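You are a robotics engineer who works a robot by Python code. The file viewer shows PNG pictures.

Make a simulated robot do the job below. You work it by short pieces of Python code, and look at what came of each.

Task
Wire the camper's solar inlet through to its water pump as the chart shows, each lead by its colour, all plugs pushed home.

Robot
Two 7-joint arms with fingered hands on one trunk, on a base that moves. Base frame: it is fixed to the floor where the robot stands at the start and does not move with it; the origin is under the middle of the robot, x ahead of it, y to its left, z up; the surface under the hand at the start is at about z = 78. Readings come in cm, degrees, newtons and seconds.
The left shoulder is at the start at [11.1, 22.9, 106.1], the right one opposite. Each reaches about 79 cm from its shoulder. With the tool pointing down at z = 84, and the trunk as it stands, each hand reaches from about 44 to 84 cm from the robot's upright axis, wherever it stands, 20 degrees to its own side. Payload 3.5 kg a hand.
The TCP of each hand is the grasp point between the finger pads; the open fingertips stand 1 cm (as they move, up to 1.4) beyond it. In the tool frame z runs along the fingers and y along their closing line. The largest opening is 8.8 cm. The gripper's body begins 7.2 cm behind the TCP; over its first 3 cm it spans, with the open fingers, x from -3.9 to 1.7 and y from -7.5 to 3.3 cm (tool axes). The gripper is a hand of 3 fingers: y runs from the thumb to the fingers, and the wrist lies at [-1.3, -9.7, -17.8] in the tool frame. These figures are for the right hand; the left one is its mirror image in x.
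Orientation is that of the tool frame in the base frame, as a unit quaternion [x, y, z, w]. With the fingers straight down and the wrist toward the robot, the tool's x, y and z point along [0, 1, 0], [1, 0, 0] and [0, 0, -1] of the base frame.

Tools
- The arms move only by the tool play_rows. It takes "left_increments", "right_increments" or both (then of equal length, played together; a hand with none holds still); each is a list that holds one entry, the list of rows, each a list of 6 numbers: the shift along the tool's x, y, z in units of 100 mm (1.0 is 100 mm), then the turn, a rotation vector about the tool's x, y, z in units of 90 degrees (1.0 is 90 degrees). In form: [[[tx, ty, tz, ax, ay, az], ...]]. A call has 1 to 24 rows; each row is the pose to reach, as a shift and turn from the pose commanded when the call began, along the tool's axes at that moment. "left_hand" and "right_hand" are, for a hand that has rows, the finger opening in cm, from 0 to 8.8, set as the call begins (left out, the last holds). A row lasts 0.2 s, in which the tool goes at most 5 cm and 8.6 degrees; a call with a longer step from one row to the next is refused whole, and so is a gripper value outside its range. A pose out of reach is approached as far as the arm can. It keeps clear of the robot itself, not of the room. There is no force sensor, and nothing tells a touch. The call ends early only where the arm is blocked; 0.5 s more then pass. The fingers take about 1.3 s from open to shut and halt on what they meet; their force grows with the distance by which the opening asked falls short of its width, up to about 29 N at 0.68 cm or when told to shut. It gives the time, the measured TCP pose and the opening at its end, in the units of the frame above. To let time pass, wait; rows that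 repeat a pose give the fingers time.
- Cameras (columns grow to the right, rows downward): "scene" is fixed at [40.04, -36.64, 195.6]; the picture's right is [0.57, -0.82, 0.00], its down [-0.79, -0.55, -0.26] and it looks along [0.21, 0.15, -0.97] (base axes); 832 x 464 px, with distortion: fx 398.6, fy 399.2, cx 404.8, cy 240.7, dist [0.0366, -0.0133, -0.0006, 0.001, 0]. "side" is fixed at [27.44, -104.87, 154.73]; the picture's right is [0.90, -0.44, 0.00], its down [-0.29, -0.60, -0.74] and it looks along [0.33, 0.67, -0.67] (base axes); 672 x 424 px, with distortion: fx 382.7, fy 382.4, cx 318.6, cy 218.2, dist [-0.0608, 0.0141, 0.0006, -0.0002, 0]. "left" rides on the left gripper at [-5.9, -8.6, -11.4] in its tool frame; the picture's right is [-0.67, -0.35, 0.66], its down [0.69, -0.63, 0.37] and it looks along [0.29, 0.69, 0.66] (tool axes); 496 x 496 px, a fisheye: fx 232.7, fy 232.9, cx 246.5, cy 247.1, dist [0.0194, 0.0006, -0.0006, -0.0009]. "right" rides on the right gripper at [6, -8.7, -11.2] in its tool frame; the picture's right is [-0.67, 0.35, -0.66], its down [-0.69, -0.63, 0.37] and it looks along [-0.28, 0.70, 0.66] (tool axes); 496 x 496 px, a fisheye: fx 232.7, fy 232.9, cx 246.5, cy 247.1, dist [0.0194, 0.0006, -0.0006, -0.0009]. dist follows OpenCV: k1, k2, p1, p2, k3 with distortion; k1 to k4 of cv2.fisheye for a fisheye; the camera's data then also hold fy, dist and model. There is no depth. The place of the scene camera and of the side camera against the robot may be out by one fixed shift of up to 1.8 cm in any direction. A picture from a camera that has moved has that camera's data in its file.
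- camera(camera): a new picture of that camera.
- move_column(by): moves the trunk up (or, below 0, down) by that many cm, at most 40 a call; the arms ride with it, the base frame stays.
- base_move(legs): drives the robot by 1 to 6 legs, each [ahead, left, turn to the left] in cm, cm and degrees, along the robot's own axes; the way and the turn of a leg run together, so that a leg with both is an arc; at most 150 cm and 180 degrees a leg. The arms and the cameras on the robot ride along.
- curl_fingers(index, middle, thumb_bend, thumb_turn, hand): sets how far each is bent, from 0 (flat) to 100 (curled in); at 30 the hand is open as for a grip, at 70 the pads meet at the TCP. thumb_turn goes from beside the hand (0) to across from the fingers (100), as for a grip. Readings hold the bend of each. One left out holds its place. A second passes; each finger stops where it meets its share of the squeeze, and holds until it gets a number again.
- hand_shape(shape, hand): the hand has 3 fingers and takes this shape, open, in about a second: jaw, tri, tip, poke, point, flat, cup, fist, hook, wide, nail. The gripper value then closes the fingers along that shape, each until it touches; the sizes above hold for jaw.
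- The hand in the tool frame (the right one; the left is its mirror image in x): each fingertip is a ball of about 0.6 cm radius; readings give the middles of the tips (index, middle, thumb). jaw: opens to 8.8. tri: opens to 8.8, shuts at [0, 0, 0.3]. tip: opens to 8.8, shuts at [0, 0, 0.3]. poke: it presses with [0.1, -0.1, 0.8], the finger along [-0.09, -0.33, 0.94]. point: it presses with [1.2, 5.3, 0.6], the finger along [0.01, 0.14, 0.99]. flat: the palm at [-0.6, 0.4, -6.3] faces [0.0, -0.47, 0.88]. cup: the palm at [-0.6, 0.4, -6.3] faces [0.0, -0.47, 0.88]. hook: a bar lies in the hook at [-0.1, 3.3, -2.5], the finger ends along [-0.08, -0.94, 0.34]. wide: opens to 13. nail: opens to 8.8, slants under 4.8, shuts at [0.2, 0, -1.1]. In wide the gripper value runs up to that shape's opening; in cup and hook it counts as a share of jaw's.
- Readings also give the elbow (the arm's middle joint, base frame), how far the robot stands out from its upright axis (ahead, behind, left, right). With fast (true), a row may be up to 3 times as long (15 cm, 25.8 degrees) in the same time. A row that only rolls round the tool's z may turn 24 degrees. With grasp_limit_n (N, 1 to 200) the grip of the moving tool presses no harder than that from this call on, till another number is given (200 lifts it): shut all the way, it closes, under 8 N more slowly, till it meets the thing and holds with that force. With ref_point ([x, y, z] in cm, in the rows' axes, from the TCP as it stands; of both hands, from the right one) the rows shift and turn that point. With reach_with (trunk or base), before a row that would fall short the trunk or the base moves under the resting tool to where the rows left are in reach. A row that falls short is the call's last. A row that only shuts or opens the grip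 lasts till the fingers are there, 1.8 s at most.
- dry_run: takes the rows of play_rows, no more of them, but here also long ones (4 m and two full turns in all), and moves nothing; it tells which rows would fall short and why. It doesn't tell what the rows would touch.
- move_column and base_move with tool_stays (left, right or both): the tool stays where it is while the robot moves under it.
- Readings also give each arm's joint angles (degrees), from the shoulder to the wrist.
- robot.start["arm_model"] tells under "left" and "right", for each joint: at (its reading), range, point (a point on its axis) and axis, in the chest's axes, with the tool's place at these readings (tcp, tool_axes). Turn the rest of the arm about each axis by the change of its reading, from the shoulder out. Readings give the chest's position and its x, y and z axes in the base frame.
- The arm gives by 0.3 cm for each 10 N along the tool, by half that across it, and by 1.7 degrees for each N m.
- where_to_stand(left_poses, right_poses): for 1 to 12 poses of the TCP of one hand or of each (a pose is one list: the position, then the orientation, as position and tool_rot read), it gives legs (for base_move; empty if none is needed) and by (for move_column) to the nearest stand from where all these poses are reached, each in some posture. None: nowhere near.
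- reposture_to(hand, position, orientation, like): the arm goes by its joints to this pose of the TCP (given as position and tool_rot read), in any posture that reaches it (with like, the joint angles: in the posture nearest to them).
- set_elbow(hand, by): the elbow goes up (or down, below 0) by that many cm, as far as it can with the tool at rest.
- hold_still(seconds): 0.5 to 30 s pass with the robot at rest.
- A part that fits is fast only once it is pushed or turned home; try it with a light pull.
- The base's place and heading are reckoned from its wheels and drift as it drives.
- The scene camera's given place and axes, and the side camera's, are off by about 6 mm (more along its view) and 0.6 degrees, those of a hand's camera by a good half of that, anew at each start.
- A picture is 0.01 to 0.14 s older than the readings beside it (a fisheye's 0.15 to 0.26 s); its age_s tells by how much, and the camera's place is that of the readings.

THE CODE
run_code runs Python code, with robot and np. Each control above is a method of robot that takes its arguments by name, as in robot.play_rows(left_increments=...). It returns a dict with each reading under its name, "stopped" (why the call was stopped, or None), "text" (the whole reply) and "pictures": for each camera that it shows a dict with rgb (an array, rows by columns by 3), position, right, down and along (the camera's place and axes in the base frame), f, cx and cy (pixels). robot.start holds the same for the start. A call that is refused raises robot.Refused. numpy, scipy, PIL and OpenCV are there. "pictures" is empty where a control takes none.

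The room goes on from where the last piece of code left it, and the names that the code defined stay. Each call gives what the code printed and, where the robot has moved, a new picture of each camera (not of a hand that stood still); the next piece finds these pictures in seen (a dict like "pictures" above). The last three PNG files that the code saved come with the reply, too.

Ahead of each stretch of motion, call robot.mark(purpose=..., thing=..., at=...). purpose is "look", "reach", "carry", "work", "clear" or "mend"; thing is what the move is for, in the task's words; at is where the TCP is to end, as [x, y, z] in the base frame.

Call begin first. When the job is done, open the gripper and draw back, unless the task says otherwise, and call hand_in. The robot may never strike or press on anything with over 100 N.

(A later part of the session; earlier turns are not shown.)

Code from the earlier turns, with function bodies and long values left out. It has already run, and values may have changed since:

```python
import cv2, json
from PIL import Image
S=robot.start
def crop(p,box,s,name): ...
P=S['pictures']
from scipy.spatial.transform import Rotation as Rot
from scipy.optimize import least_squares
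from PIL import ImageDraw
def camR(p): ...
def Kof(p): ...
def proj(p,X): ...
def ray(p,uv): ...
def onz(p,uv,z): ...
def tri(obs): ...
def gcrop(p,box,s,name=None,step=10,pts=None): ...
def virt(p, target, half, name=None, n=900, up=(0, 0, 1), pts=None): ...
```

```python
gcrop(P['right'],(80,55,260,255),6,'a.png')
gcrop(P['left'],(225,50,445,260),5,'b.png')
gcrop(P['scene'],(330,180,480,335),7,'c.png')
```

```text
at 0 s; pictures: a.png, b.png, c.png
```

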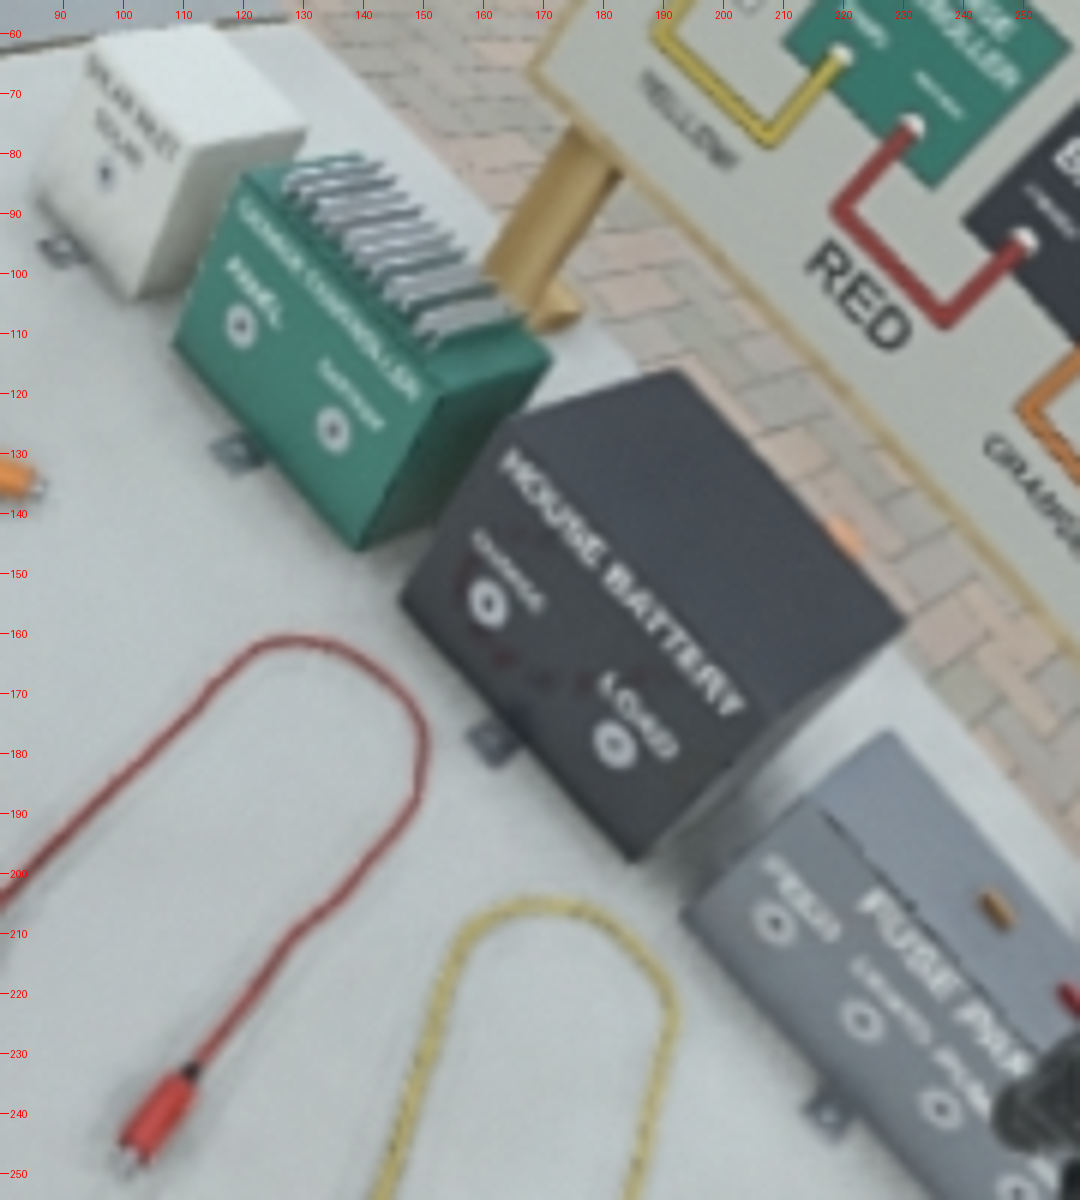

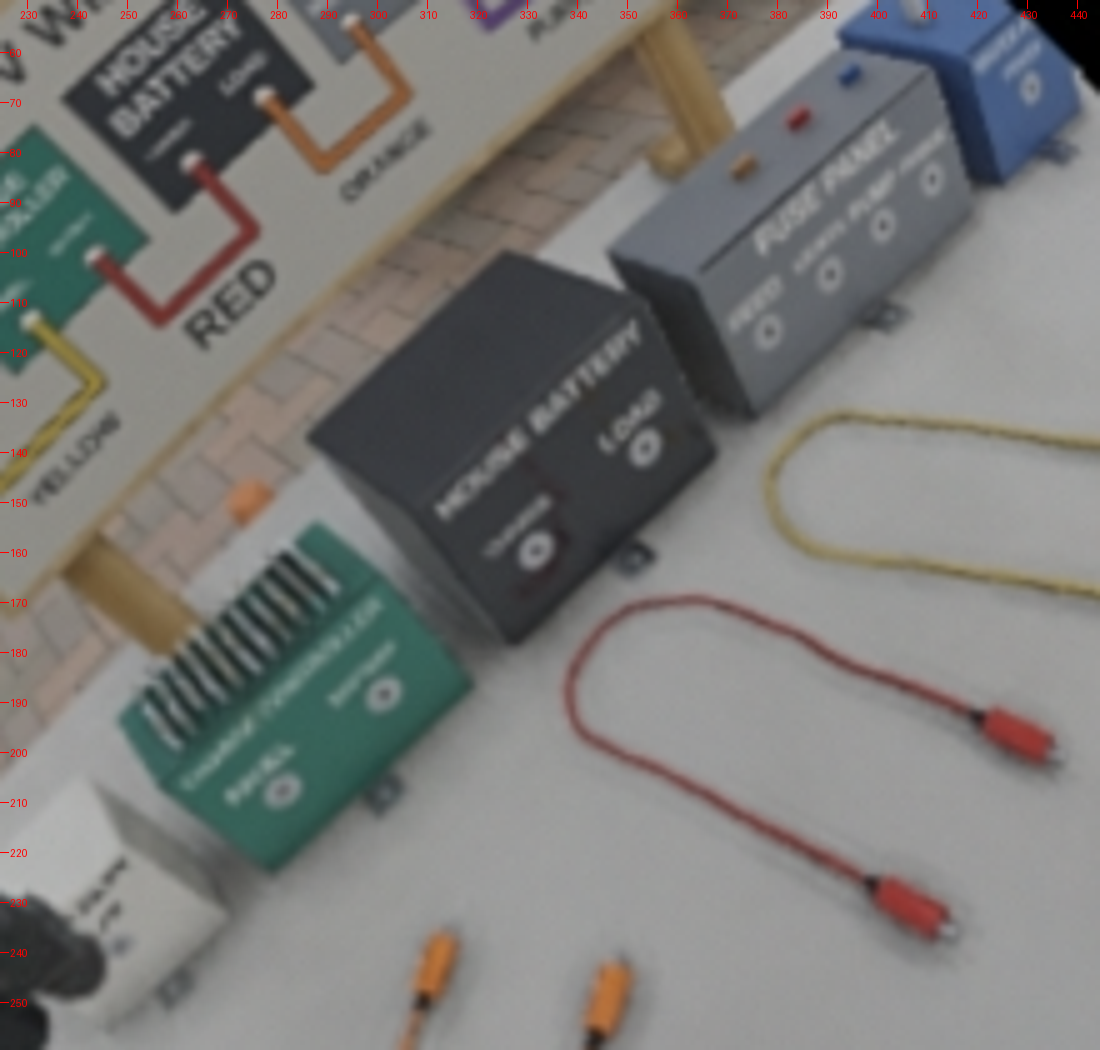

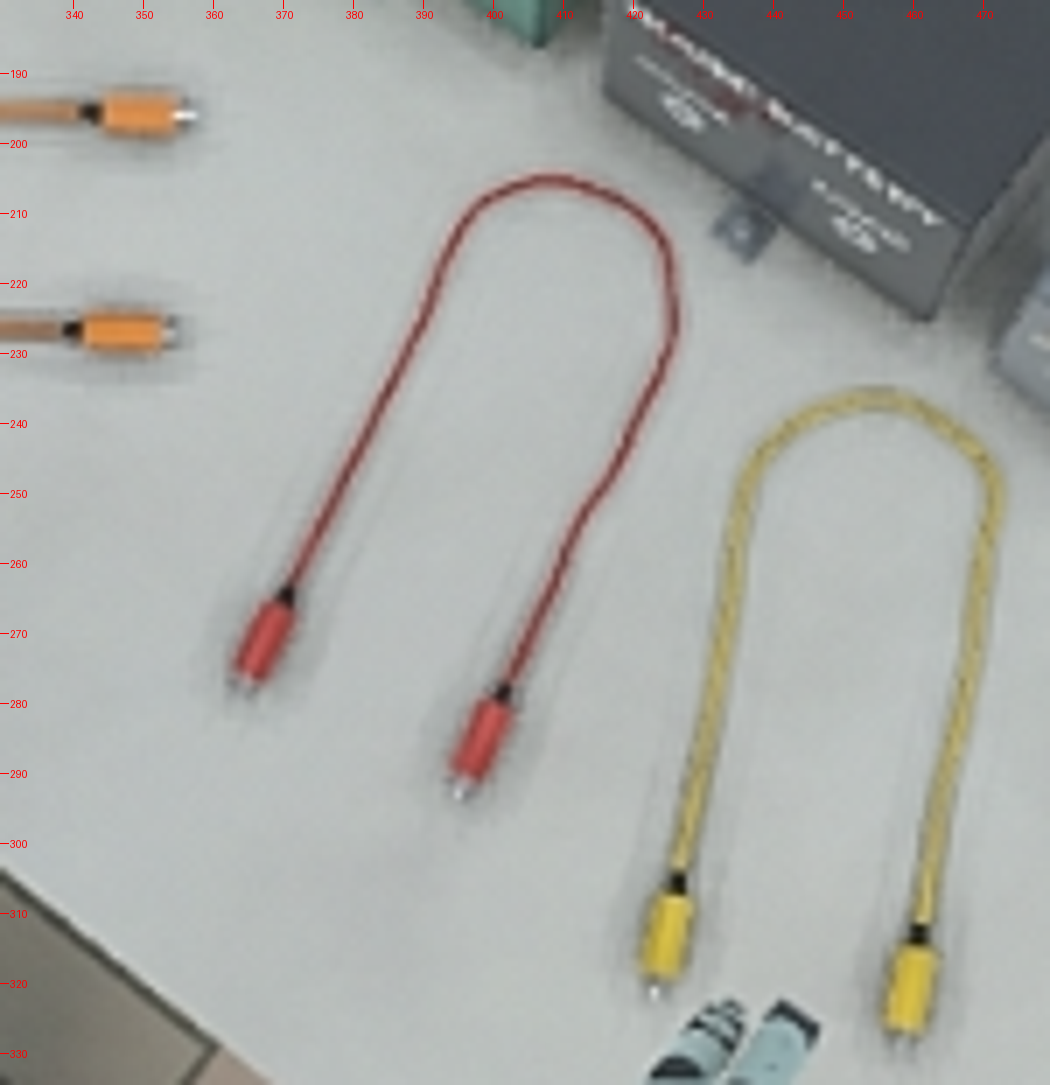

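```python
def cv(box,s,d): return {k:(box[0]+x/s-.5,box[1]+y/s-.5) for k,(x,y) in d.items()}
ob0={}
ob0['scene']={**cv((320,110),7,dict(SOLAR=(145,167),PANEL=(384,339),BATT=(529,441),CHARGE=(754,602),LOAD=(924,723),b1=(146,240),b2=(443,456),b3=(812,721))),
 **cv((460,190),7,dict(FEED=(163,317),LIGHTS=(281,400),PUMP=(400,484),FRIDGE=(515,565),POWER=(785,755),b4=(289,489),b5=(721,797),f1=(383,277),f2=(503,361),f3=(627,446))),
 **cv((330,180),7,dict(o1=(90,112),o2=(72,330),r1=(287,595),r2=(503,692),y1=(678,882),y2=(918,934)))}
ob0['side']=cv((295,100),6,dict(SOLAR=(69,155),PANEL=(152,253),BATT=(207,318),CHARGE=(297,428),LOAD=(374,521),FEED=(480,649),LIGHTS=(542,725),PUMP=(605,802),FRIDGE=(673,885),POWER=(845,1093),b1=(55,223),b2=(162,356),b3=(311,549),b4=(535,841),b5=(794,1178),f1=(637,585),f2=(706,660),f3=(779,739),y2=(139,954)))
ob0['right']=cv((80,55),6,dict(SOLAR=(105,174),PANEL=(241,326),BATT=(334,430),CHARGE=(488,602),LOAD=(615,745),FEED=(775,923),LIGHTS=(863,1018),PUMP=(941,1109),b1=(62,249),b2=(238,451),b3=(494,744),b4=(828,1115),f1=(996,908),r2=(191,1072)))
ob0['left']=cv((225,50),5,dict(SOLAR=(119,944),PANEL=(282,791),BATT=(384,694),CHARGE=(536,550),LOAD=(646,448),FEED=(768,331),LIGHTS=(830,274),PUMP=(882,225),FRIDGE=(932,179),POWER=(1031,87),b1=(175,990),b2=(384,795),b3=(635,557),b4=(884,317),b5=(1058,152),f1=(743,166),f2=(798,119),f3=(850,74),o1=(423,999),o2=(595,1041),r1=(872,884),r2=(978,717)))
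names=sorted({k for o in ob0.values() for k in o})
X0={n:tri([(P[c],ob0[c][n]) for c in ob0 if n in ob0[c]])[0] for n in names}
def adj(p,d):
    # d: shift (cm) and turn (deg) in the camera's own axes
    q=dict(p); R=camR(p); q['position']=p['position']+d[:3]@R
    R2=Rot.from_rotvec(np.radians(d[3:])).as_matrix().T@R
    q['right'],q['down'],q['along']=R2; return q
cams=list(ob0)
sig={'scene':[1,1,1.3,.5,.5,.5],'side':[1,1,1.3,.5,.5,.5],'left':[.25,.25,.3,.3,.3,.3],'right':[.25,.25,.3,.3,.3,.3]}
def res(x):
    r=[];pts=dict(zip(names,x[24:].reshape(-1,3)))
    for i,c in enumerate(cams):
        q=adj(P[c],x[6*i:6*i+6]); ks=list(ob0[c])
        r+=list(((proj(q,[pts[k] for k in ks])-np.array([ob0[c][k] for k in ks]))/.3).ravel()); r+=list(x[6*i:6*i+6]/sig[c])
    return np.array(r)
sol=least_squares(res,np.r_[np.zeros(24),np.ravel([X0[n] for n in names])])
print(np.sqrt(np.mean(sol.fun**2)))
CAL={c:sol.x[6*i:6*i+6] for i,c in enumerate(cams)}; print(CAL)
W=dict(zip(names,sol.x[24:].reshape(-1,3)))
for n in names: print(n,W[n],X0[n])
Q={c:adj(P[c],CAL[c]) for c in cams}
print('table',onz(Q['scene'],[(207,203),(353,47),(683,263),(563,463),(330,303.5)],78))
gcrop(P['scene'],(490,300,600,430),8,'a.png')
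gcrop(P['side'],(230,190,420,400),5,'b.png')
gcrop(P['side'],(0,170,330,424),3,'c.png',step=20)
```

```text
0.48413849177069535
{'scene': array([-1.05,  0.36,  1.71,  0.56,  0.05,  0.4 ]), 'side': array([-0.07,  0.25,  0.18,  0.11, -0.12,  0.02]), 'right': array([ 0.16,  0.22, -0.19, -0.04,  0.01, -0.24]), 'left': array([-0.17, -0.01,  0.32, -0.21, -0.04, -0.02])}
BATT [80.68 -3.68 82.63] [80.58 -4.2  82.92]
CHARGE [ 79.98 -15.75  82.68] [ 79.93 -16.25  82.93]
FEED [ 78.99 -35.85  82.61] [ 79.04 -36.37  82.78]
FRIDGE [ 78.08 -52.99  82.58] [ 78.07 -53.91  82.98]
LIGHTS [ 78.65 -41.78  82.66] [ 78.73 -42.32  82.82]
LOAD [ 79.52 -24.78  82.61] [ 79.52 -25.28  82.83]
PANEL [81.09  4.37 82.62] [80.95  3.82 82.93]
POWER [ 77.4  -65.5   82.65] [ 77.35 -66.45  83.17]
PUMP [ 78.36 -47.43  82.59] [ 78.47 -47.99  82.72]
SOLAR [81.81 17.89 82.66] [81.61 17.27 83.  ]
b1 [80.71 18.1  77.72] [80.48 17.43 78.15]
b2 [79.73  0.45 77.88] [79.59 -0.11 78.22]
b3 [ 78.53 -20.29  78.  ] [ 78.48 -20.79  78.26]
b4 [ 77.34 -44.26  77.81] [ 77.42 -44.79  77.95]
b5 [ 76.13 -65.42  77.78] [ 76.11 -66.36  78.27]
f1 [ 82.65 -42.04  89.67] [ 82.77 -42.57  89.82]
f2 [ 82.39 -47.57  89.59] [ 82.43 -48.45  89.95]
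f3 [ 82.07 -53.12  89.63] [ 82.1  -54.02  90.03]
o1 [66.49  6.32 78.94] [66.39  5.73 78.68]
o2 [58.11  1.13 78.48] [58.06  0.54 77.86]
r1 [ 53.94 -13.33  78.2 ] [ 54.03 -14.18  77.  ]
r2 [ 55.68 -23.2   78.24] [ 55.55 -23.72  78.48]
y1 [  75.04  -30.3  -103.92] [ 40.35 -36.6  192.81]
y2 [ 57.17 -42.86  78.28] [ 56.82 -44.37  80.01]
table [[ 41.17  39.39  78.  ]
 [112.57  36.4   78.  ]
 [106.18 -88.31  78.  ]
 [ 39.87 -84.84  78.  ]
 [ 38.05 -10.37  78.  ]]
at 0 s; pictures: a.png, b.png, c.png
```

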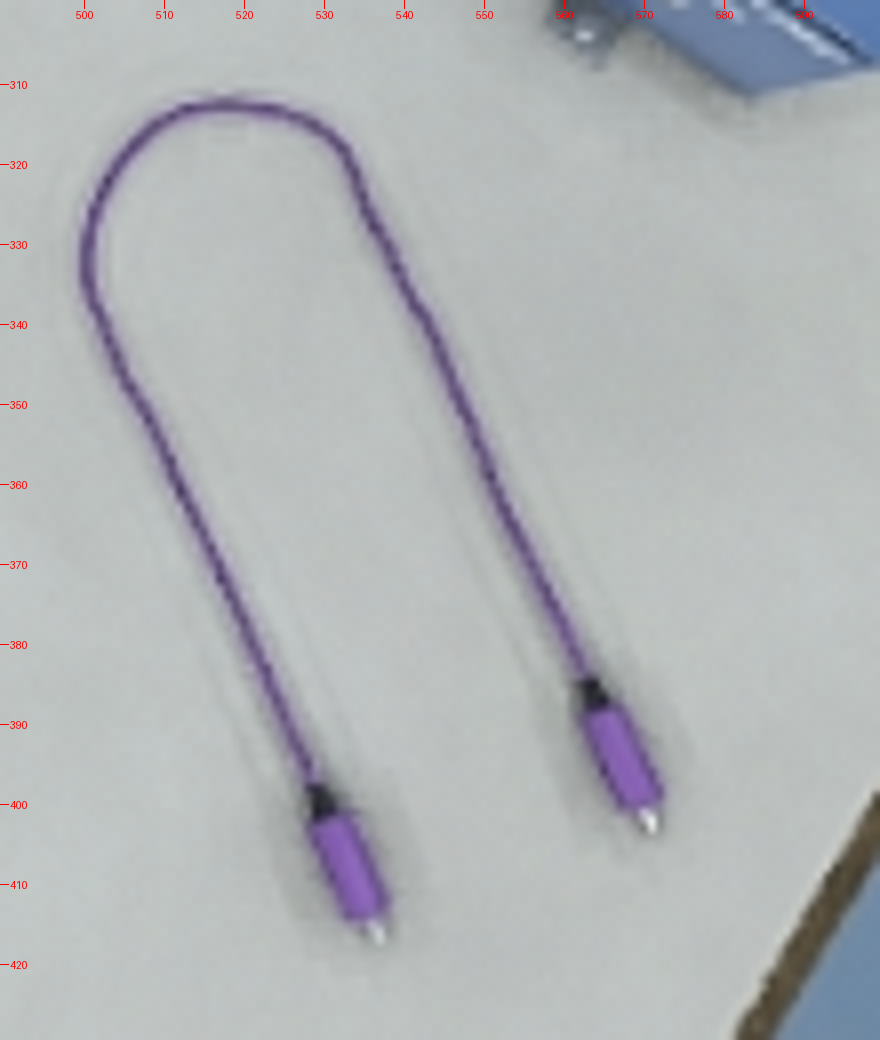

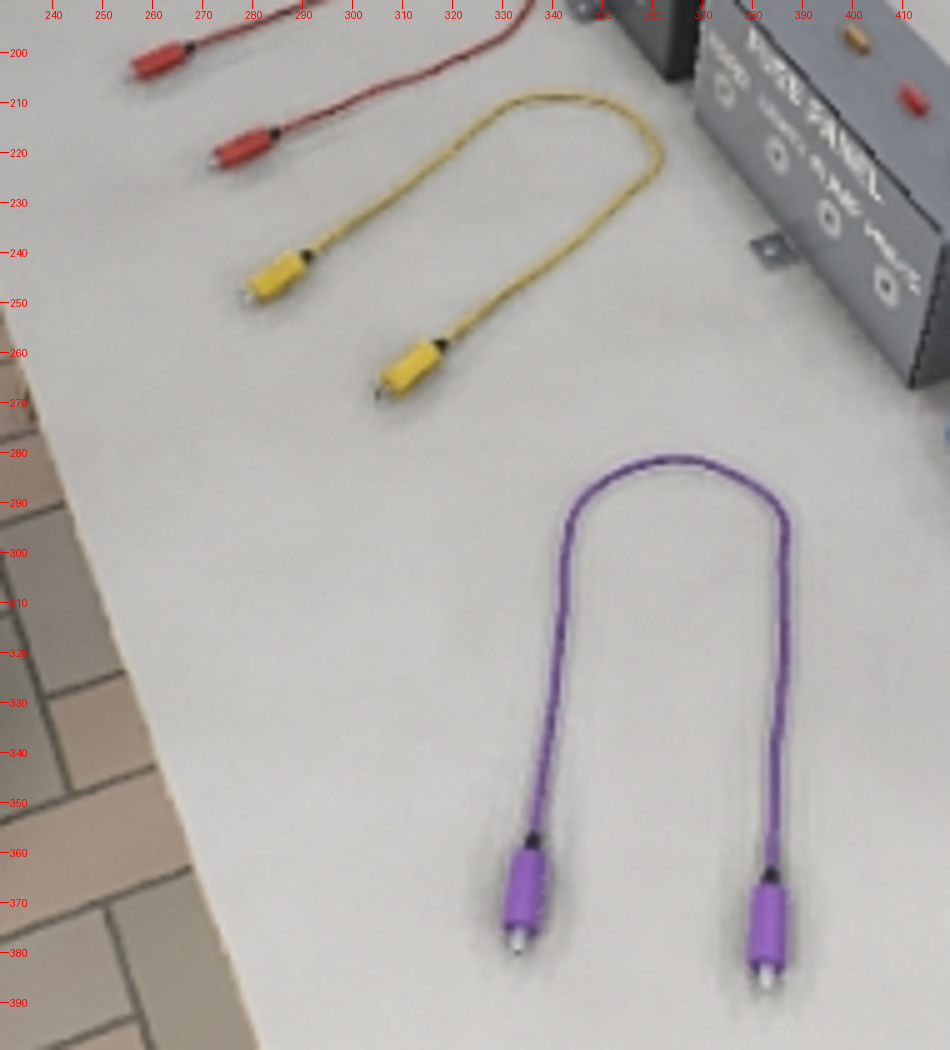

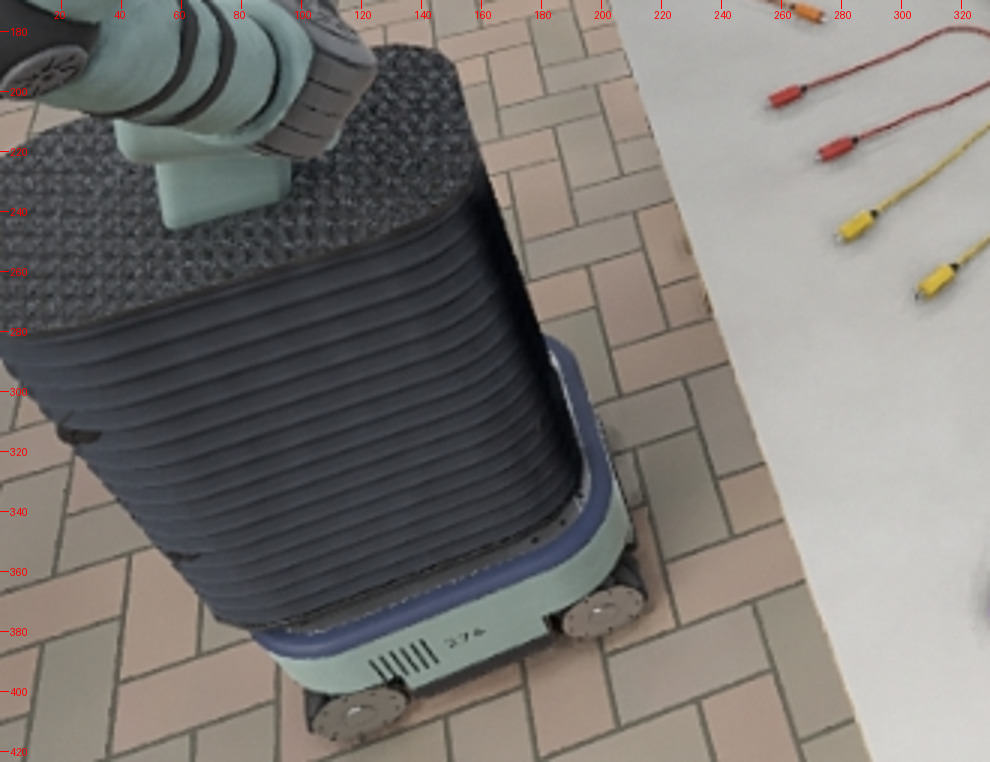

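```python
ob0['scene'].update(cv((490,300),8,dict(p1=(320,801),p2=(592,693),p1t=(379,940),p2t=(653,829))))
ob0['scene'].update(cv((330,180),7,dict(o1t=(195,115),o2t=(178,332),r1t=(241,692),r2t=(458,796),y1t=(653,997),y2t=(901,1050))))
ob0['side'].update(cv((230,190),5,dict(p1=(533,841),p2=(770,876),p1t=(517,949),p2t=(766,986),r1=(189,48),r2=(276,133),y1=(307,256),y2=(441,344),r2t=(211,165),y1t=(241,300),y2t=(378,394))))
ob0['left'].update(cv((225,50),5,dict(r1t=(955,931),r2t=(1062,756))))
names=sorted({k for o in ob0.values() for k in o})
X0={n:(tri([(P[c],ob0[c][n]) for c in ob0 if n in ob0[c]])[0] if sum(n in o for o in ob0.values())>1 else onz(Q['scene'],ob0['scene'][n],78.4)[0]) for n in names}
plugpts=[n for n in names if n[0] in 'orpy' and n[1] in '12']
def res2(x):
    pts=dict(zip(names,x[24:].reshape(-1,3))); zz=np.array([pts[n][2] for n in plugpts])
    return np.r_[res(x),(zz-zz.mean())/.1]
sol=least_squares(res2,np.r_[np.zeros(24),np.ravel([X0[n] for n in names])])
print(np.sqrt(np.mean(sol.fun**2)))
CAL={c:sol.x[6*i:6*i+6] for i,c in enumerate(cams)}; print(CAL)
W=dict(zip(names,sol.x[24:].reshape(-1,3)));Q={c:adj(P[c],CAL[c]) for c in cams}
for n in names:
    if n not in plugpts: print(n,W[n])
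for n in ['o1','o2','r1','r2','y1','y2','p1','p2']:
    d=W[n+'t']-W[n]; print(n,W[n],W[n+'t'],round(np.linalg.norm(d),2),round(np.degrees(np.arctan2(d[1],d[0])),1))
print('edge',onz(Q['side'],[(205,170),(245,295),(290,423)],77.6))
print('base',onz(Q['side'],[(148,188),(157,230)],72),onz(Q['side'],[(215,370),(205,310)],5))
cab={'o':[(342,195.5),(300,194),(280,194),(272,202),(270,211),(274,221),(284,227),(340,226)],
'r':[(370.5,264),(393,217),(399,208),(409,204.5),(420,208),(425,215),(426,225),(413,251),(401.5,278)],
'y':[(426,305),(435,252),(442,241),(455,236),(467,241),(472,249),(461,313)],
'p':[(529.5,399),(500.5,335),(503,321),(517,312),(532,318),(563.5,386)]}
for k,v in cab.items():
    X=onz(Q['scene'],v,77.9); print(k,np.linalg.norm(np.diff(X,axis=0),axis=1).sum(),X[:,:2].round(0).tolist())
```

```text
0.5030363424465972
{'scene': array([-1.38,  0.13,  1.69,  0.39,  0.22,  0.38]), 'side': array([-0.27,  0.17, -0.03, -0.01, -0.03, -0.05]), 'right': array([ 0.16,  0.23, -0.18, -0.11,  0.03, -0.35]), 'left': array([-0.16, -0.03,  0.33, -0.28,  0.1 , -0.08])}
BATT [80.63 -3.75 82.5 ]
CHARGE [ 79.94 -15.83  82.58]
FEED [ 78.95 -35.94  82.54]
FRIDGE [ 78.05 -53.1   82.54]
LIGHTS [ 78.62 -41.87  82.6 ]
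LOAD [ 79.48 -24.86  82.53]
PANEL [81.04  4.3  82.47]
POWER [ 77.37 -65.63  82.63]
PUMP [ 78.33 -47.53  82.54]
SOLAR [81.76 17.82 82.48]
b1 [80.66 18.02 77.53]
b2 [79.68  0.36 77.73]
b3 [ 78.48 -20.38  77.9 ]
b4 [ 77.3  -44.37  77.75]
b5 [ 76.1  -65.57  77.76]
f1 [ 82.62 -42.11  89.62]
f2 [ 82.37 -47.64  89.55]
f3 [ 82.05 -53.2   89.59]
o1 [66.65  6.34 78.35] [69.12  2.57 78.28] 4.5 -56.7
o2 [58.08  1.05 78.29] [60.61 -2.76 78.28] 4.57 -56.4
r1 [ 53.83 -13.41  78.25] [ 49.37 -14.3   78.28] 4.55 -168.8
r2 [ 55.62 -23.3   78.23] [ 51.08 -24.24  78.24] 4.64 -168.3
y1 [ 53.26 -33.73  78.27] [ 48.75 -35.39  78.32] 4.81 -159.8
y2 [ 57.1  -42.97  78.28] [ 52.68 -44.79  78.33] 4.77 -157.6
p1 [ 48.15 -70.38  78.34] [ 45.44 -74.19  78.21] 4.69 -125.5
p2 [ 56.36 -76.21  78.34] [ 53.72 -80.03  78.21] 4.65 -124.7
edge [[ 39.92  12.37  77.6 ]
 [ 35.95 -45.52  77.6 ]
 [ 34.2  -78.07  77.6 ]]
base [[19.64 18.96 72.  ]
 [19.26 -5.07 72.  ]] [[ 21.27 -20.44   5.  ]
 [ 24.77  10.29   5.  ]]
o 49.84431880961512 [[67.0, 7.0], [60.0, 18.0], [56.0, 23.0], [53.0, 23.0], [50.0, 22.0], [48.0, 19.0], [48.0, 15.0], [58.0, 1.0]]
r 50.2914067821786 [[54.0, -13.0], [70.0, -10.0], [73.0, -10.0], [76.0, -12.0], [77.0, -16.0], [76.0, -18.0], [73.0, -20.0], [64.0, -21.0], [56.0, -23.0]]
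y 50.362094815694874 [[53.0, -34.0], [68.0, -27.0], [72.0, -27.0], [76.0, -29.0], [76.0, -33.0], [75.0, -36.0], [57.0, -43.0]]
p 50.721594167123726 [[48.0, -70.0], [58.0, -55.0], [62.0, -54.0], [66.0, -56.0], [67.0, -60.0], [56.0, -76.0]]
at 0 s; pictures: none, as the robot has not moved
```

```python
AM=S['arm_model']; ST=dict(S)
def unit(v): v=np.array(v,float); return v/np.linalg.norm(v)
def FK(h,q,st=None,full=False):
    st=st or ST; m=AM[h]; R=np.eye(3); t=np.zeros(3); pts=[]
    for i in range(7):
        p=np.array(m['point'][i]); pts.append(R@p+t)
        Ri=Rot.from_rotvec(unit(m['axis'][i])*np.radians(q[i]-m['at'][i])).as_matrix()
        t=t+R@(p-Ri@p); R=R@Ri
    C=np.array(st['chest axes']).T; c=np.array(st['chest position'])
    pos=c+C@(R@np.array(m['tcp'])+t); Rt=C@R@np.array(m['tool_axes']).T
    if full: return pos,Rt,c+np.array(pts)@C.T
    return pos,Rt
def IK(h,pos,R,q0,st=None,w=.02):
    lo,hi=np.array(AM[h]['range']).T; mid=(lo+hi)/2
    def f(q):
        p,Rt=FK(h,q,st)
        return np.r_[(p-pos)*5,np.degrees(Rot.from_matrix(R.T@Rt).as_rotvec())*2,(q-q0)*w,((q-mid)/((hi-lo)/2))**3*1.0]
    s=least_squares(f,np.clip(q0,lo+1.1,hi-1.1),bounds=(lo+1,hi-1)); return s.x,np.linalg.norm(s.fun[:6])/5
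def hd(a): return np.array([np.cos(np.radians(a)),np.sin(np.radians(a)),0])
EZ=np.array([0,0,1.])
def toolR(head,a,s=-1,roll=0):
    u=hd(head); a=np.radians(a); z=np.sin(a)*u-np.cos(a)*EZ; x=s*(np.cos(a)*u+np.sin(a)*EZ)
    return Rot.from_rotvec(u*np.radians(roll)).as_matrix()@np.c_[x,np.cross(z,x),z]
def pose(h,st=None):
    st=st or ST; return np.array(st[h+'_position']),Rot.from_quat(st[h+'_tool_rot']).as_matrix()
def rows_of(p0,R0,ps):
    return [list(np.r_[R0.T@(p-p0)/10,np.degrees(Rot.from_matrix(R0.T@R).as_rotvec())/90].astype(float)) for p,R in ps]
def test(h,plug,head,sock,base,a=25,show=True):
    off=np.array([base[0],base[1],0]); q=np.array(S[h+'_joint angles'])
    p0,R0=pose(h,S); g=W[plug]+hd(head)*1.5-off; s=W[sock]-hd(-3)*2.2-off
    from scipy.spatial.transform import Slerp
    sl=Slerp([0,1],Rot.from_matrix([R0,toolR(head,a)]))
    for t in np.linspace(0,1,8): q,e=IK(h,p0+(g-p0)*t,sl(t).as_matrix(),q)
    print(h,plug,sock,base,'grasp',q.round(0),round(e,2),FK(h,q,full=True)[2][3].round(0))
    for i,t in enumerate(np.linspace(0,1,11)):
        q,e=IK(h,g+(s-g)*t+EZ*8*np.sin(np.pi*t),toolR(head+(-3-head)*t,a),q)
        if i in(5,10) or e>.3: print('    ',i,q.round(0),round(e,2),FK(h,q,full=True)[2][3].round(0))
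for h,b in(('left',(8,-30)),('right',(8,10))):
    test(h,'y1',-159,'SOLAR',b); test(h,'y2',-158,'PANEL',b); test(h,'r1',-169,'BATT',b); test(h,'o1',-57,'LOAD',b); test(h,'o2',-57,'FEED',b)
test('left','p1',-125,'PUMP',(6,-65));test('left','p2',-125,'POWER',(6,-65))
test('right','p1',-125,'PUMP',(6,-30));test('right','p2',-125,'POWER',(6,-30))
```

```text
left y1 SOLAR (8, -30) grasp [ 74.  40. -59. 103. 107. -66.  25.] 0.0 [37. 34. 92.]
     5 [ 66.  80. -44. 117.  82. -66.  95.] 0.0 [ 27.  50. 103.]
     10 [ 74.  60. -48.  62.  63. -94. 142.] 0.0 [34. 43. 98.]
left y2 PANEL (8, -30) grasp [ 80.  22. -59.  81. 106. -68.  23.] 0.0 [40. 25. 92.]
     5 [ 76.  59. -49. 113.  76. -85. 112.] 0.0 [35. 42. 99.]
     10 [  75.   50.  -47.   74.   67. -117.  164.] 0.0 [37. 39. 96.]
left r1 BATT (8, -30) grasp [ 61.  66. -49. 103. 139. -81.  -9.] 0.0 [30. 47. 96.]
     5 [ 64.  79. -41. 116.  85. -66.  87.] 0.0 [ 27.  50. 102.]
     10 [  73.   35.  -35.   74.   62. -134.  171.] 0.01 [38. 33. 92.]
left o1 LOAD (8, -30) grasp [ 75.  89. -78. 109.  54. -46. 121.] 0.0 [ 24.  51. 106.]
     5 [  94.   61.  -71.  104.   84. -111.  169.] 0.0 [ 37.  40. 105.]
     10 [  82.   -7.   -8.   49.   17. -133.  166.] 0.0 [37. 12. 92.]
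left o2 FEED (8, -30) grasp [ 61.  94. -66. 131.  47. -63. 140.] 0.0 [ 21.  52. 105.]
     4 [  59.   30.  -24.  117.   81. -163.  171.] 0.55 [34. 33. 85.]
     5 [  59.    3.  -11.  107.   48. -163.  150.] 0.01 [33. 20. 82.]
     10 [ 104.  -17.   -3.   11.    8. -112.  171.] 1.87 [ 35.   4. 101.]
right y1 SOLAR (8, 10) grasp [  72.   86.  -71.  114.  112. -137.  159.] 0.01 [ 26. -50. 105.]
     5 [ 100.   61.  -76.  114.   86. -109.   95.] 0.0 [ 37. -40. 108.]
     10 [ 95.  13. -53.  37.  97. -60. -44.] 0.01 [ 41. -18.  99.]
right y2 PANEL (8, 10) grasp [  58.   85.  -54.   96.   95. -124.  130.] 0.0 [ 24. -51. 102.]
     5 [  78.   74.  -54.  114.   79. -100.   71.] 0.0 [ 31. -47. 103.]
     10 [ 82.  34. -45.  63.  99. -68. -42.] 0.0 [ 40. -30.  96.]
right r1 BATT (8, 10) grasp [ -65.  146.   71.  113.  129. -113.  171.] 7.47 [ 31. -42. 112.]
     0 [ -65.  146.   71.  113.  129. -113.  171.] 7.47 [ 31. -42. 112.]
     1 [ -65.  146.   76.  116.  122. -117.  162.] 7.36 [ 31. -42. 113.]
     2 [ -65.  146.   81.  117.  113. -116.  147.] 6.93 [ 31. -42. 113.]
     3 [ -65.  146.   83.  117.  102. -110.  129.] 6.18 [ 31. -42. 113.]
     4 [-65. 146.  85. 115.  91. -99. 109.] 5.24 [ 31. -42. 113.]
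     5 [-65. 146.  84. 113.  82. -86.  90.] 4.3 [ 31. -42. 113.]
     6 [-65. 146.  83. 109.  75. -69.  70.] 3.62 [ 31. -42. 113.]
     7 [-65. 146.  80. 104.  73. -50.  47.] 3.6 [ 31. -42. 113.]
     8 [-65. 146.  76.  99.  79. -32.  18.] 4.67 [ 31. -42. 113.]
     9 [-65. 146.  71.  94. 108. -19. -28.] 7.06 [ 31. -42. 113.]
     10 [-65. 146.  68.  91. 149. -20. -80.] 10.56 [ 31. -42. 112.]
right o1 LOAD (8, 10) grasp [-65. 146.  72. 118.  51. -44.  73.] 13.48 [ 31. -42. 113.]
     0 [-65. 146.  72. 118.  51. -44.  73.] 13.48 [ 31. -42. 113.]
     1 [-65. 146.  74. 114.  55. -43.  63.] 10.13 [ 31. -42. 113.]
     2 [-65. 146.  75. 110.  62. -41.  51.] 7.1 [ 31. -42. 113.]
     3 [-65. 146.  77. 105.  71. -39.  35.] 4.5 [ 31. -42. 113.]
     4 [-65. 146.  78.  99.  84. -36.  16.] 2.46 [ 31. -42. 113.]
     5 [-65. 146.  77.  92. 101. -34.  -8.] 1.06 [ 31. -42. 113.]
     6 [-65. 146.  74.  84. 123. -33. -34.] 0.38 [ 31. -42. 113.]
     7 [-65. 146.  70.  77. 145. -35. -60.] 0.47 [ 31. -42. 112.]
     8 [-65. 146.  65.  72. 163. -38. -80.] 1.33 [ 31. -42. 112.]
     9 [-65. 146.  62.  71. 163. -40. -85.] 3.63 [ 31. -42. 112.]
     10 [-65. 146.  60.  69. 163. -40. -90.] 6.3 [ 31. -43. 112.]
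right o2 FEED (8, 10) grasp [-65. 146.  69. 127.  51. -58.  84.] 7.24 [ 31. -42. 112.]
     0 [-65. 146.  69. 127.  51. -58.  84.] 7.24 [ 31. -42. 112.]
     1 [-65. 146.  72. 123.  56. -57.  73.] 3.38 [ 31. -42. 113.]
     5 [-53. 135.  60.  99. 113. -27. -24.] 0.01 [ 26. -46. 115.]
     8 [-65. 138.  63.  71. 163. -45. -84.] 2.69 [ 28. -45. 112.]
     9 [-65. 139.  60.  68. 163. -46. -89.] 5.91 [ 28. -45. 112.]
     10 [-65. 140.  57.  65. 163. -45. -94.] 9.26 [ 28. -45. 112.]
left p1 PUMP (6, -65) grasp [ 80.  43. -74. 123.  61. -62.  95.] 0.0 [38. 35. 95.]
     5 [  89.   51.  -63.  120.   78. -108.  154.] 0.0 [ 39.  37. 102.]
     10 [  72.   13.  -17.   68.   38. -140.  165.] 0.0 [38. 22. 89.]
left p2 POWER (6, -65) grasp [ 86.  31. -73.  98.  71. -55.  79.] 0.0 [41. 28. 96.]
     5 [  96.   28.  -65.   96.   75. -110.  153.] 0.0 [ 42.  25. 101.]
     10 [  97.  -11.  -13.   23.   21. -122.  171.] 0.02 [37.  7. 98.]
right p1 PUMP (6, -30) grasp [  50.   92.  -52.  135.   84. -122.  130.] 0.01 [ 21. -53. 104.]
     5 [ 64.  81. -40. 123.  78. -87.  52.] 0.0 [ 26. -50. 103.]
     10 [ 73.  45. -35.  68. 106. -76. -50.] 0.0 [ 37. -37.  94.]
right p2 POWER (6, -30) grasp [  53.   88.  -50.  113.   76. -108.  107.] 0.0 [ 22. -52. 103.]
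     5 [ 58.  92. -40. 106.  83. -63.  23.] 0.0 [ 22. -52. 106.]
     10 [ 68.  56. -25.  53. 124. -90. -70.] 0.0 [ 34. -43.  96.]
at 0 s; pictures: none, as the robot has not moved
```

```python
from scipy.spatial.transform import Slerp
def test2(plug,head,sock,base,roll,a=22):
    h='left';off=np.array([base[0],base[1],0]); q=np.array([74,50,-59,103,107,-66,25.])
    g=W[plug]+hd(head)*1.8-off+EZ*.8; s=W[sock]-hd(-3)*1.9-off
    for i in range(3): q,e=IK(h,g,toolR(head,a),q)
    out=f'{plug} {sock} {roll} G {q.round(0)} {e:.1f}'; em=0
    for i,t in enumerate(np.linspace(0,1,8)):
        q,e=IK(h,g+(s-g)*t+EZ*8*np.sin(np.pi*t),toolR(head+(-3-head)*t,a,roll=roll*t),q); em=max(em,e)
    print(out,'S',q.round(0),round(em,1),FK(h,q,full=True)[2][3].round(0))
for roll in(0,-20,-37):
    b=(7,-36)
    test2('r1',-169,'BATT',b,roll);test2('r2',-168,'CHARGE',b,roll);test2('o1',-57,'LOAD',b,roll);test2('o2',-57,'FEED',b,roll);test2('y1',-159,'SOLAR',b,roll);test2('y2',-158,'PANEL',b,roll)
    b=(5,-76)
    test2('p1',-125,'PUMP',b,roll);test2('p2',-125,'POWER',b,roll)
print(onz(Q['right'],[(258,443),(300,456),(340,467),(380,473)],77.6))
virt(Q['right'],(35,-85,70),60,'a.png')
virt(Q['left'],(35,-5,50),60,'b.png')
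```

```text
r1 BATT 0 G [ 52.  70. -37. 101. 142. -90. -12.] 0.0 S [  77.   44.  -43.   68.   66. -121.  162.] 0.0 [38. 36. 95.]
r2 CHARGE 0 G [ 63.  58. -46. 101. 131. -84.  -1.] 0.0 S [  77.   23.  -31.   64.   57. -139.  171.] 0.0 [39. 26. 92.]
o1 LOAD 0 G [ 46.  85. -39. 100.  69. -54.  95.] 0.0 S [  82.    7.  -23.   53.   42. -139.  171.] 0.0 [39. 18. 92.]
o2 FEED 0 G [ 17.  61.   2. 123.  64. -88.  99.] 0.0 S [ 103.  -10.  -19.   12.   27. -114.  167.] 1.4 [ 37.   7. 101.]
y1 SOLAR 0 G [ 71.  49. -56. 108. 111. -68.  20.] 0.0 S [ 81.  57. -53.  40.  64. -81. 124.] 0.0 [ 36.  41. 100.]
y2 PANEL 0 G [ 79.  32. -59.  90. 107. -69.  22.] 0.0 S [  79.   54.  -53.   64.   69. -105.  152.] 0.0 [36. 40. 99.]
p1 PUMP 0 G [ 56.  55. -48. 131.  75. -72.  73.] 0.0 S [  82.   44.  -53.   68.   74. -123.  170.] 0.0 [39. 35. 97.]
p2 POWER 0 G [ 70.  44. -55. 109.  78. -67.  66.] 0.0 S [  82.    6.  -22.   52.   41. -139.  171.] 0.0 [39. 17. 92.]
r1 BATT -20 G [ 52.  70. -37. 101. 142. -90. -12.] 0.0 S [  84.   55.  -58.   66.   88. -100.  157.] 0.0 [ 37.  40. 101.]
r2 CHARGE -20 G [ 63.  58. -46. 101. 131. -84.  -1.] 0.0 S [ 109.   47. -100.   69.  106.  -84.  171.] 0.0 [ 40.  33. 109.]
o1 LOAD -20 G [ 46.  85. -39. 100.  69. -54.  95.] 0.0 S [ 123.   30. -125.   63.  125.  -72.  171.] 0.0 [ 41.  23. 113.]
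o2 FEED -20 G [ 17.  61.   2. 123.  64. -88.  99.] 0.0 S [ 123.   10. -128.   43.  139.  -79.  171.] 0.1 [ 40.  13. 110.]
y1 SOLAR -20 G [ 71.  49. -56. 108. 111. -68.  20.] 0.0 S [ 90.  52. -61.  12.  94. -74. 100.] 0.6 [ 39.  37. 102.]
y2 PANEL -20 G [ 79.  32. -59.  90. 107. -69.  22.] 0.0 S [ 85.  61. -64.  58.  91. -89. 142.] 0.0 [ 36.  42. 102.]
p1 PUMP -20 G [ 56.  55. -48. 131.  75. -72.  73.] 0.0 S [  86.   53.  -61.   69.   90. -102.  163.] 0.0 [ 38.  38. 101.]
p2 POWER -20 G [ 70.  44. -55. 109.  78. -67.  66.] 0.0 S [ 124.   29. -126.   62.  126.  -71.  171.] 0.0 [ 41.  22. 113.]
r1 BATT -37 G [ 52.  70. -37. 101. 142. -90. -12.] 0.0 S [ 85.  60. -61.  61. 104. -87. 146.] 0.0 [ 36.  41. 102.]
r2 CHARGE -37 G [ 63.  58. -46. 101. 131. -84.  -1.] 0.0 S [ 93.  53. -73.  69. 103. -86. 164.] 0.0 [ 39.  37. 103.]
o1 LOAD -37 G [ 46.  85. -39. 100.  69. -54.  95.] 0.0 S [107.  43. -94.  68. 111. -76. 171.] 0.0 [ 41.  31. 108.]
o2 FEED -37 G [ 17.  61.   2. 123.  64. -88.  99.] 0.0 S [ 119.   24. -114.   55.  128.  -67.  171.] 0.0 [ 42.  20. 110.]
y1 SOLAR -37 G [ 71.  49. -56. 108. 111. -68.  20.] 0.0 S [ 89.  56. -66.  11. 118. -78.  96.] 2.8 [ 38.  39. 102.]
y2 PANEL -37 G [ 79.  32. -59.  90. 107. -69.  22.] 0.0 S [ 86.  62. -65.  47. 110. -83. 129.] 0.0 [ 36.  42. 103.]
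p1 PUMP -37 G [ 56.  55. -48. 131.  75. -72.  73.] 0.0 S [ 85.  58. -61.  65. 102. -89. 153.] 0.0 [ 37.  40. 102.]
p2 POWER -37 G [ 70.  44. -55. 109.  78. -67.  66.] 0.0 S [109.  42. -97.  68. 113. -74. 171.] 0.0 [ 41.  30. 108.]
[[  33.85  -84.99   77.6 ]
 [  33.62 -106.84   77.6 ]
 [  32.27 -140.35   77.6 ]
 [  30.64 -204.66   77.6 ]]
at 0 s; pictures: a.png, b.png
```

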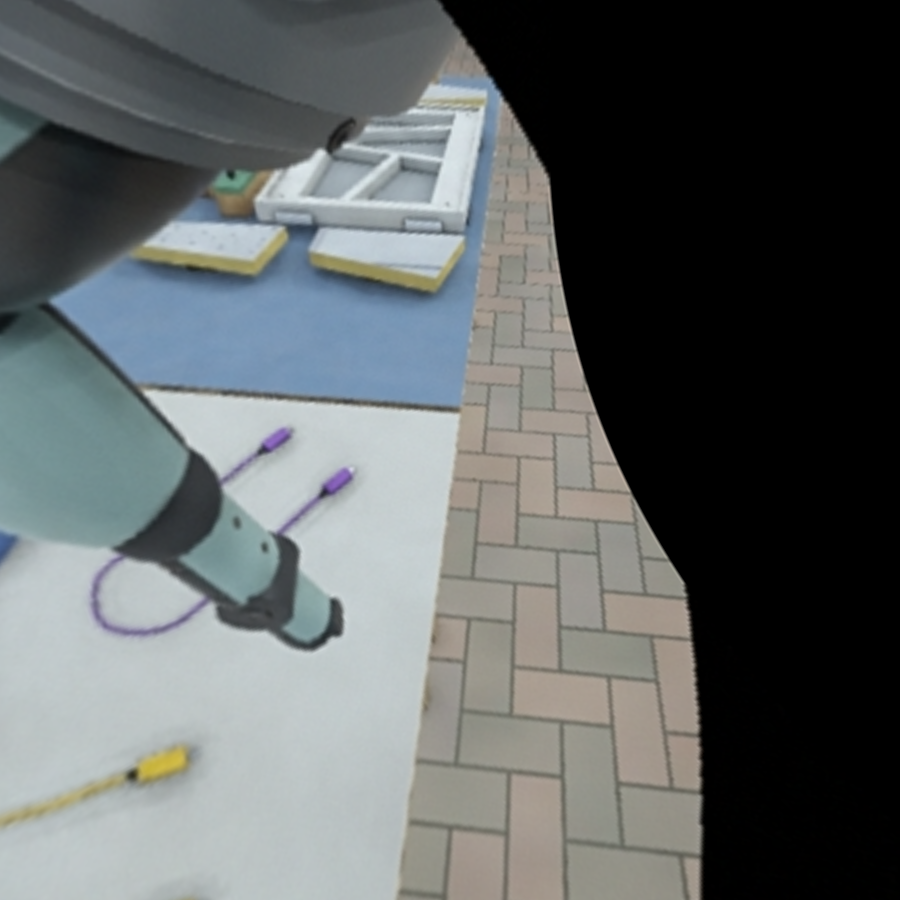

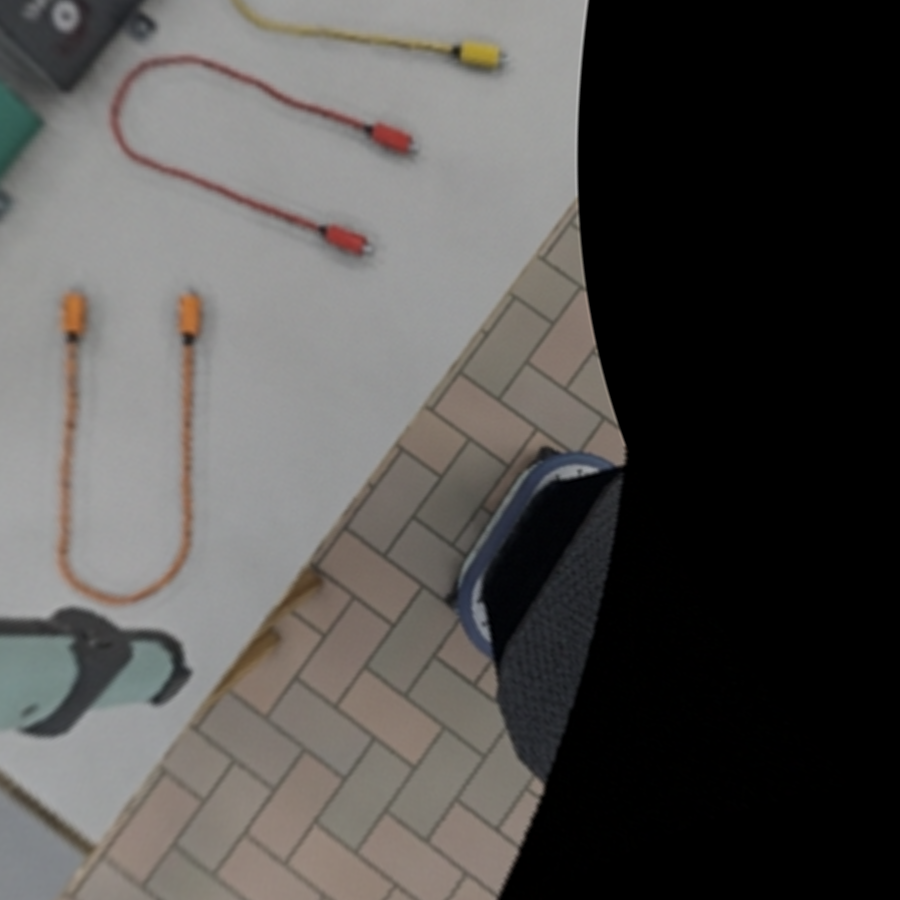

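```python
def dry(ps,off=(0,0,0)):
    p0,R0=pose('left'); rows=[]
    prev=np.zeros(3)
    rows=rows_of(p0,R0,[(p-np.array(off),R) for p,R in ps])
    r=robot.dry_run(left_increments=[rows]); return r
def trial(plug,head,sock,base,roll,a=22):
    g=W[plug]+hd(head)*1.8+EZ*.8; s=W[sock]-hd(-3)*1.9
    ps=[(g+EZ*15,toolR(head,a)),(g,toolR(head,a)),(g+EZ*8,toolR(head,a))]
    for t in(.25,.5,.75,1): ps.append((g+EZ*8+(s-hd(-3)*9-g-EZ*8)*t+EZ*6*np.sin(np.pi*t),toolR(head+(-3-head)*t,a,roll=roll*t)))
    ps+=[(s+hd(-3)*.5,toolR(-3,a,roll=roll)),(s-hd(-3)*3+EZ*10,toolR(-3,a,roll=roll))]
    r=dry(ps,(base[0],base[1],0)); print(plug,sock,base,roll,r['text'])
    return r
for roll in(0,-25):
    b=(6,-53)
    r=trial('r1',-169,'CHARGE',b,roll);trial('r2',-168,'BATT',b,roll);trial('o1',-57,'LOAD',b,roll);trial('o2',-57,'FEED',b,roll)
print(r.keys())
for roll in(0,-25):
    test2('r1',-169,'CHARGE',b,roll);test2('r2',-168,'BATT',b,roll);test2('o1',-57,'LOAD',b,roll);test2('o2',-57,'FEED',b,roll)
```

```text
r1 CHARGE (6, -53) 0 left hand would fall short: row 1, 2, 3 (row 1: joint 5 at its end (1 is at the shoulder); short by 7.6 cm and 15.0 degrees; another posture of the arm reaches the last pose; with reach_with the robot looks for a place from which the rows are in reach)
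left fingertips at the last pose, as now bent (base frame): [[69.8, 42.3, 92.7], [68.5, 42.5, 92.1], [68.7, 32.4, 92.6]]
r2 BATT (6, -53) 0 left hand would fall short: row 1 (row 1: joint 5 at its end (1 is at the shoulder); short by 0.7 cm and 2.0 degrees; another posture of the arm reaches the last pose; with reach_with the robot looks for a place from which the rows are in reach)
left fingertips at the last pose, as now bent (base frame): [[70.5, 54.4, 92.6], [69.2, 54.5, 92.0], [69.4, 44.5, 92.5]]
o1 LOAD (6, -53) 0 every row is in reach
left fingertips at the last pose, as now bent (base frame): [[69.3, 33.3, 92.6], [68.0, 33.4, 92.0], [68.3, 23.4, 92.5]]
o2 FEED (6, -53) 0 every row is in reach
left fingertips at the last pose, as now bent (base frame): [[68.8, 22.2, 92.6], [67.5, 22.4, 92.0], [67.7, 12.3, 92.6]]
r1 CHARGE (6, -53) -25 left hand would fall short: row 1, 2, 3 (row 1: joint 5 at its end (1 is at the shoulder); short by 7.6 cm and 15.0 degrees; another posture of the arm reaches the last pose; with reach_with the robot looks for a place from which the rows are in reach)
left fingertips at the last pose, as now bent (base frame): [[69.7, 41.8, 90.6], [68.5, 41.7, 90.0], [68.8, 32.9, 94.7]]
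r2 BATT (6, -53) -25 left hand would fall short: row 1 (row 1: joint 5 at its end (1 is at the shoulder); short by 0.7 cm and 2.0 degrees; another posture of the arm reaches the last pose; with reach_with the robot looks for a place from which the rows are in reach)
left fingertips at the last pose, as now bent (base frame): [[70.4, 53.9, 90.5], [69.2, 53.8, 89.9], [69.5, 45.0, 94.6]]
o1 LOAD (6, -53) -25 every row is in reach
left fingertips at the last pose, as now bent (base frame): [[69.3, 32.8, 90.6], [68.0, 32.7, 90.0], [68.3, 23.9, 94.7]]
o2 FEED (6, -53) -25 every row is in reach
left fingertips at the last pose, as now bent (base frame): [[68.7, 21.7, 90.6], [67.5, 21.6, 90.0], [67.8, 12.8, 94.7]]
dict_keys(['stopped', 'text', 'left hand would fall short', 'left fingertips at the last pose, as now bent (base frame)', 'pictures'])
r1 CHARGE 0 G [  45.   77.  -29.   77.  159. -114.  -27.] 0.0 S [  72.   44.  -33.   65.   57. -117.  151.] 0.0 [37. 37. 94.]
r2 BATT 0 G [  51.   71.  -33.   88.  149. -102.  -18.] 0.0 S [ 74.  53. -36.  51.  55. -94. 131.] 0.0 [36. 41. 97.]
o1 LOAD 0 G [ 52.  87. -49.  65. 110. -39.  39.] 0.0 S [  84.   44.  -57.   68.   76. -121.  171.] 0.0 [39. 35. 98.]
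o2 FEED 0 G [  8.  70.  15.  96.  80. -65.  62.] 0.0 S [  78.   17.  -28.   61.   52. -139.  171.] 0.0 [39. 23. 92.]
r1 CHARGE -25 G [  45.   77.  -29.   77.  159. -114.  -27.] 0.0 S [ 80.  57. -49.  59.  89. -96. 145.] 0.0 [ 36.  41. 100.]
r2 BATT -25 G [  51.   71.  -33.   88.  149. -102.  -18.] 0.0 S [ 85.  55. -47.  28.  88. -84. 113.] 0.0 [ 37.  40. 101.]
o1 LOAD -25 G [ 52.  87. -49.  65. 110. -39.  39.] 0.0 S [ 88.  55. -66.  68.  95. -96. 161.] 0.0 [ 38.  39. 102.]
o2 FEED -25 G [  8.  70.  15.  96.  80. -65.  62.] 0.0 S [109.  45. -99.  68. 108. -82. 171.] 0.0 [ 41.  32. 109.]
at 0 s; pictures: scene, side
```

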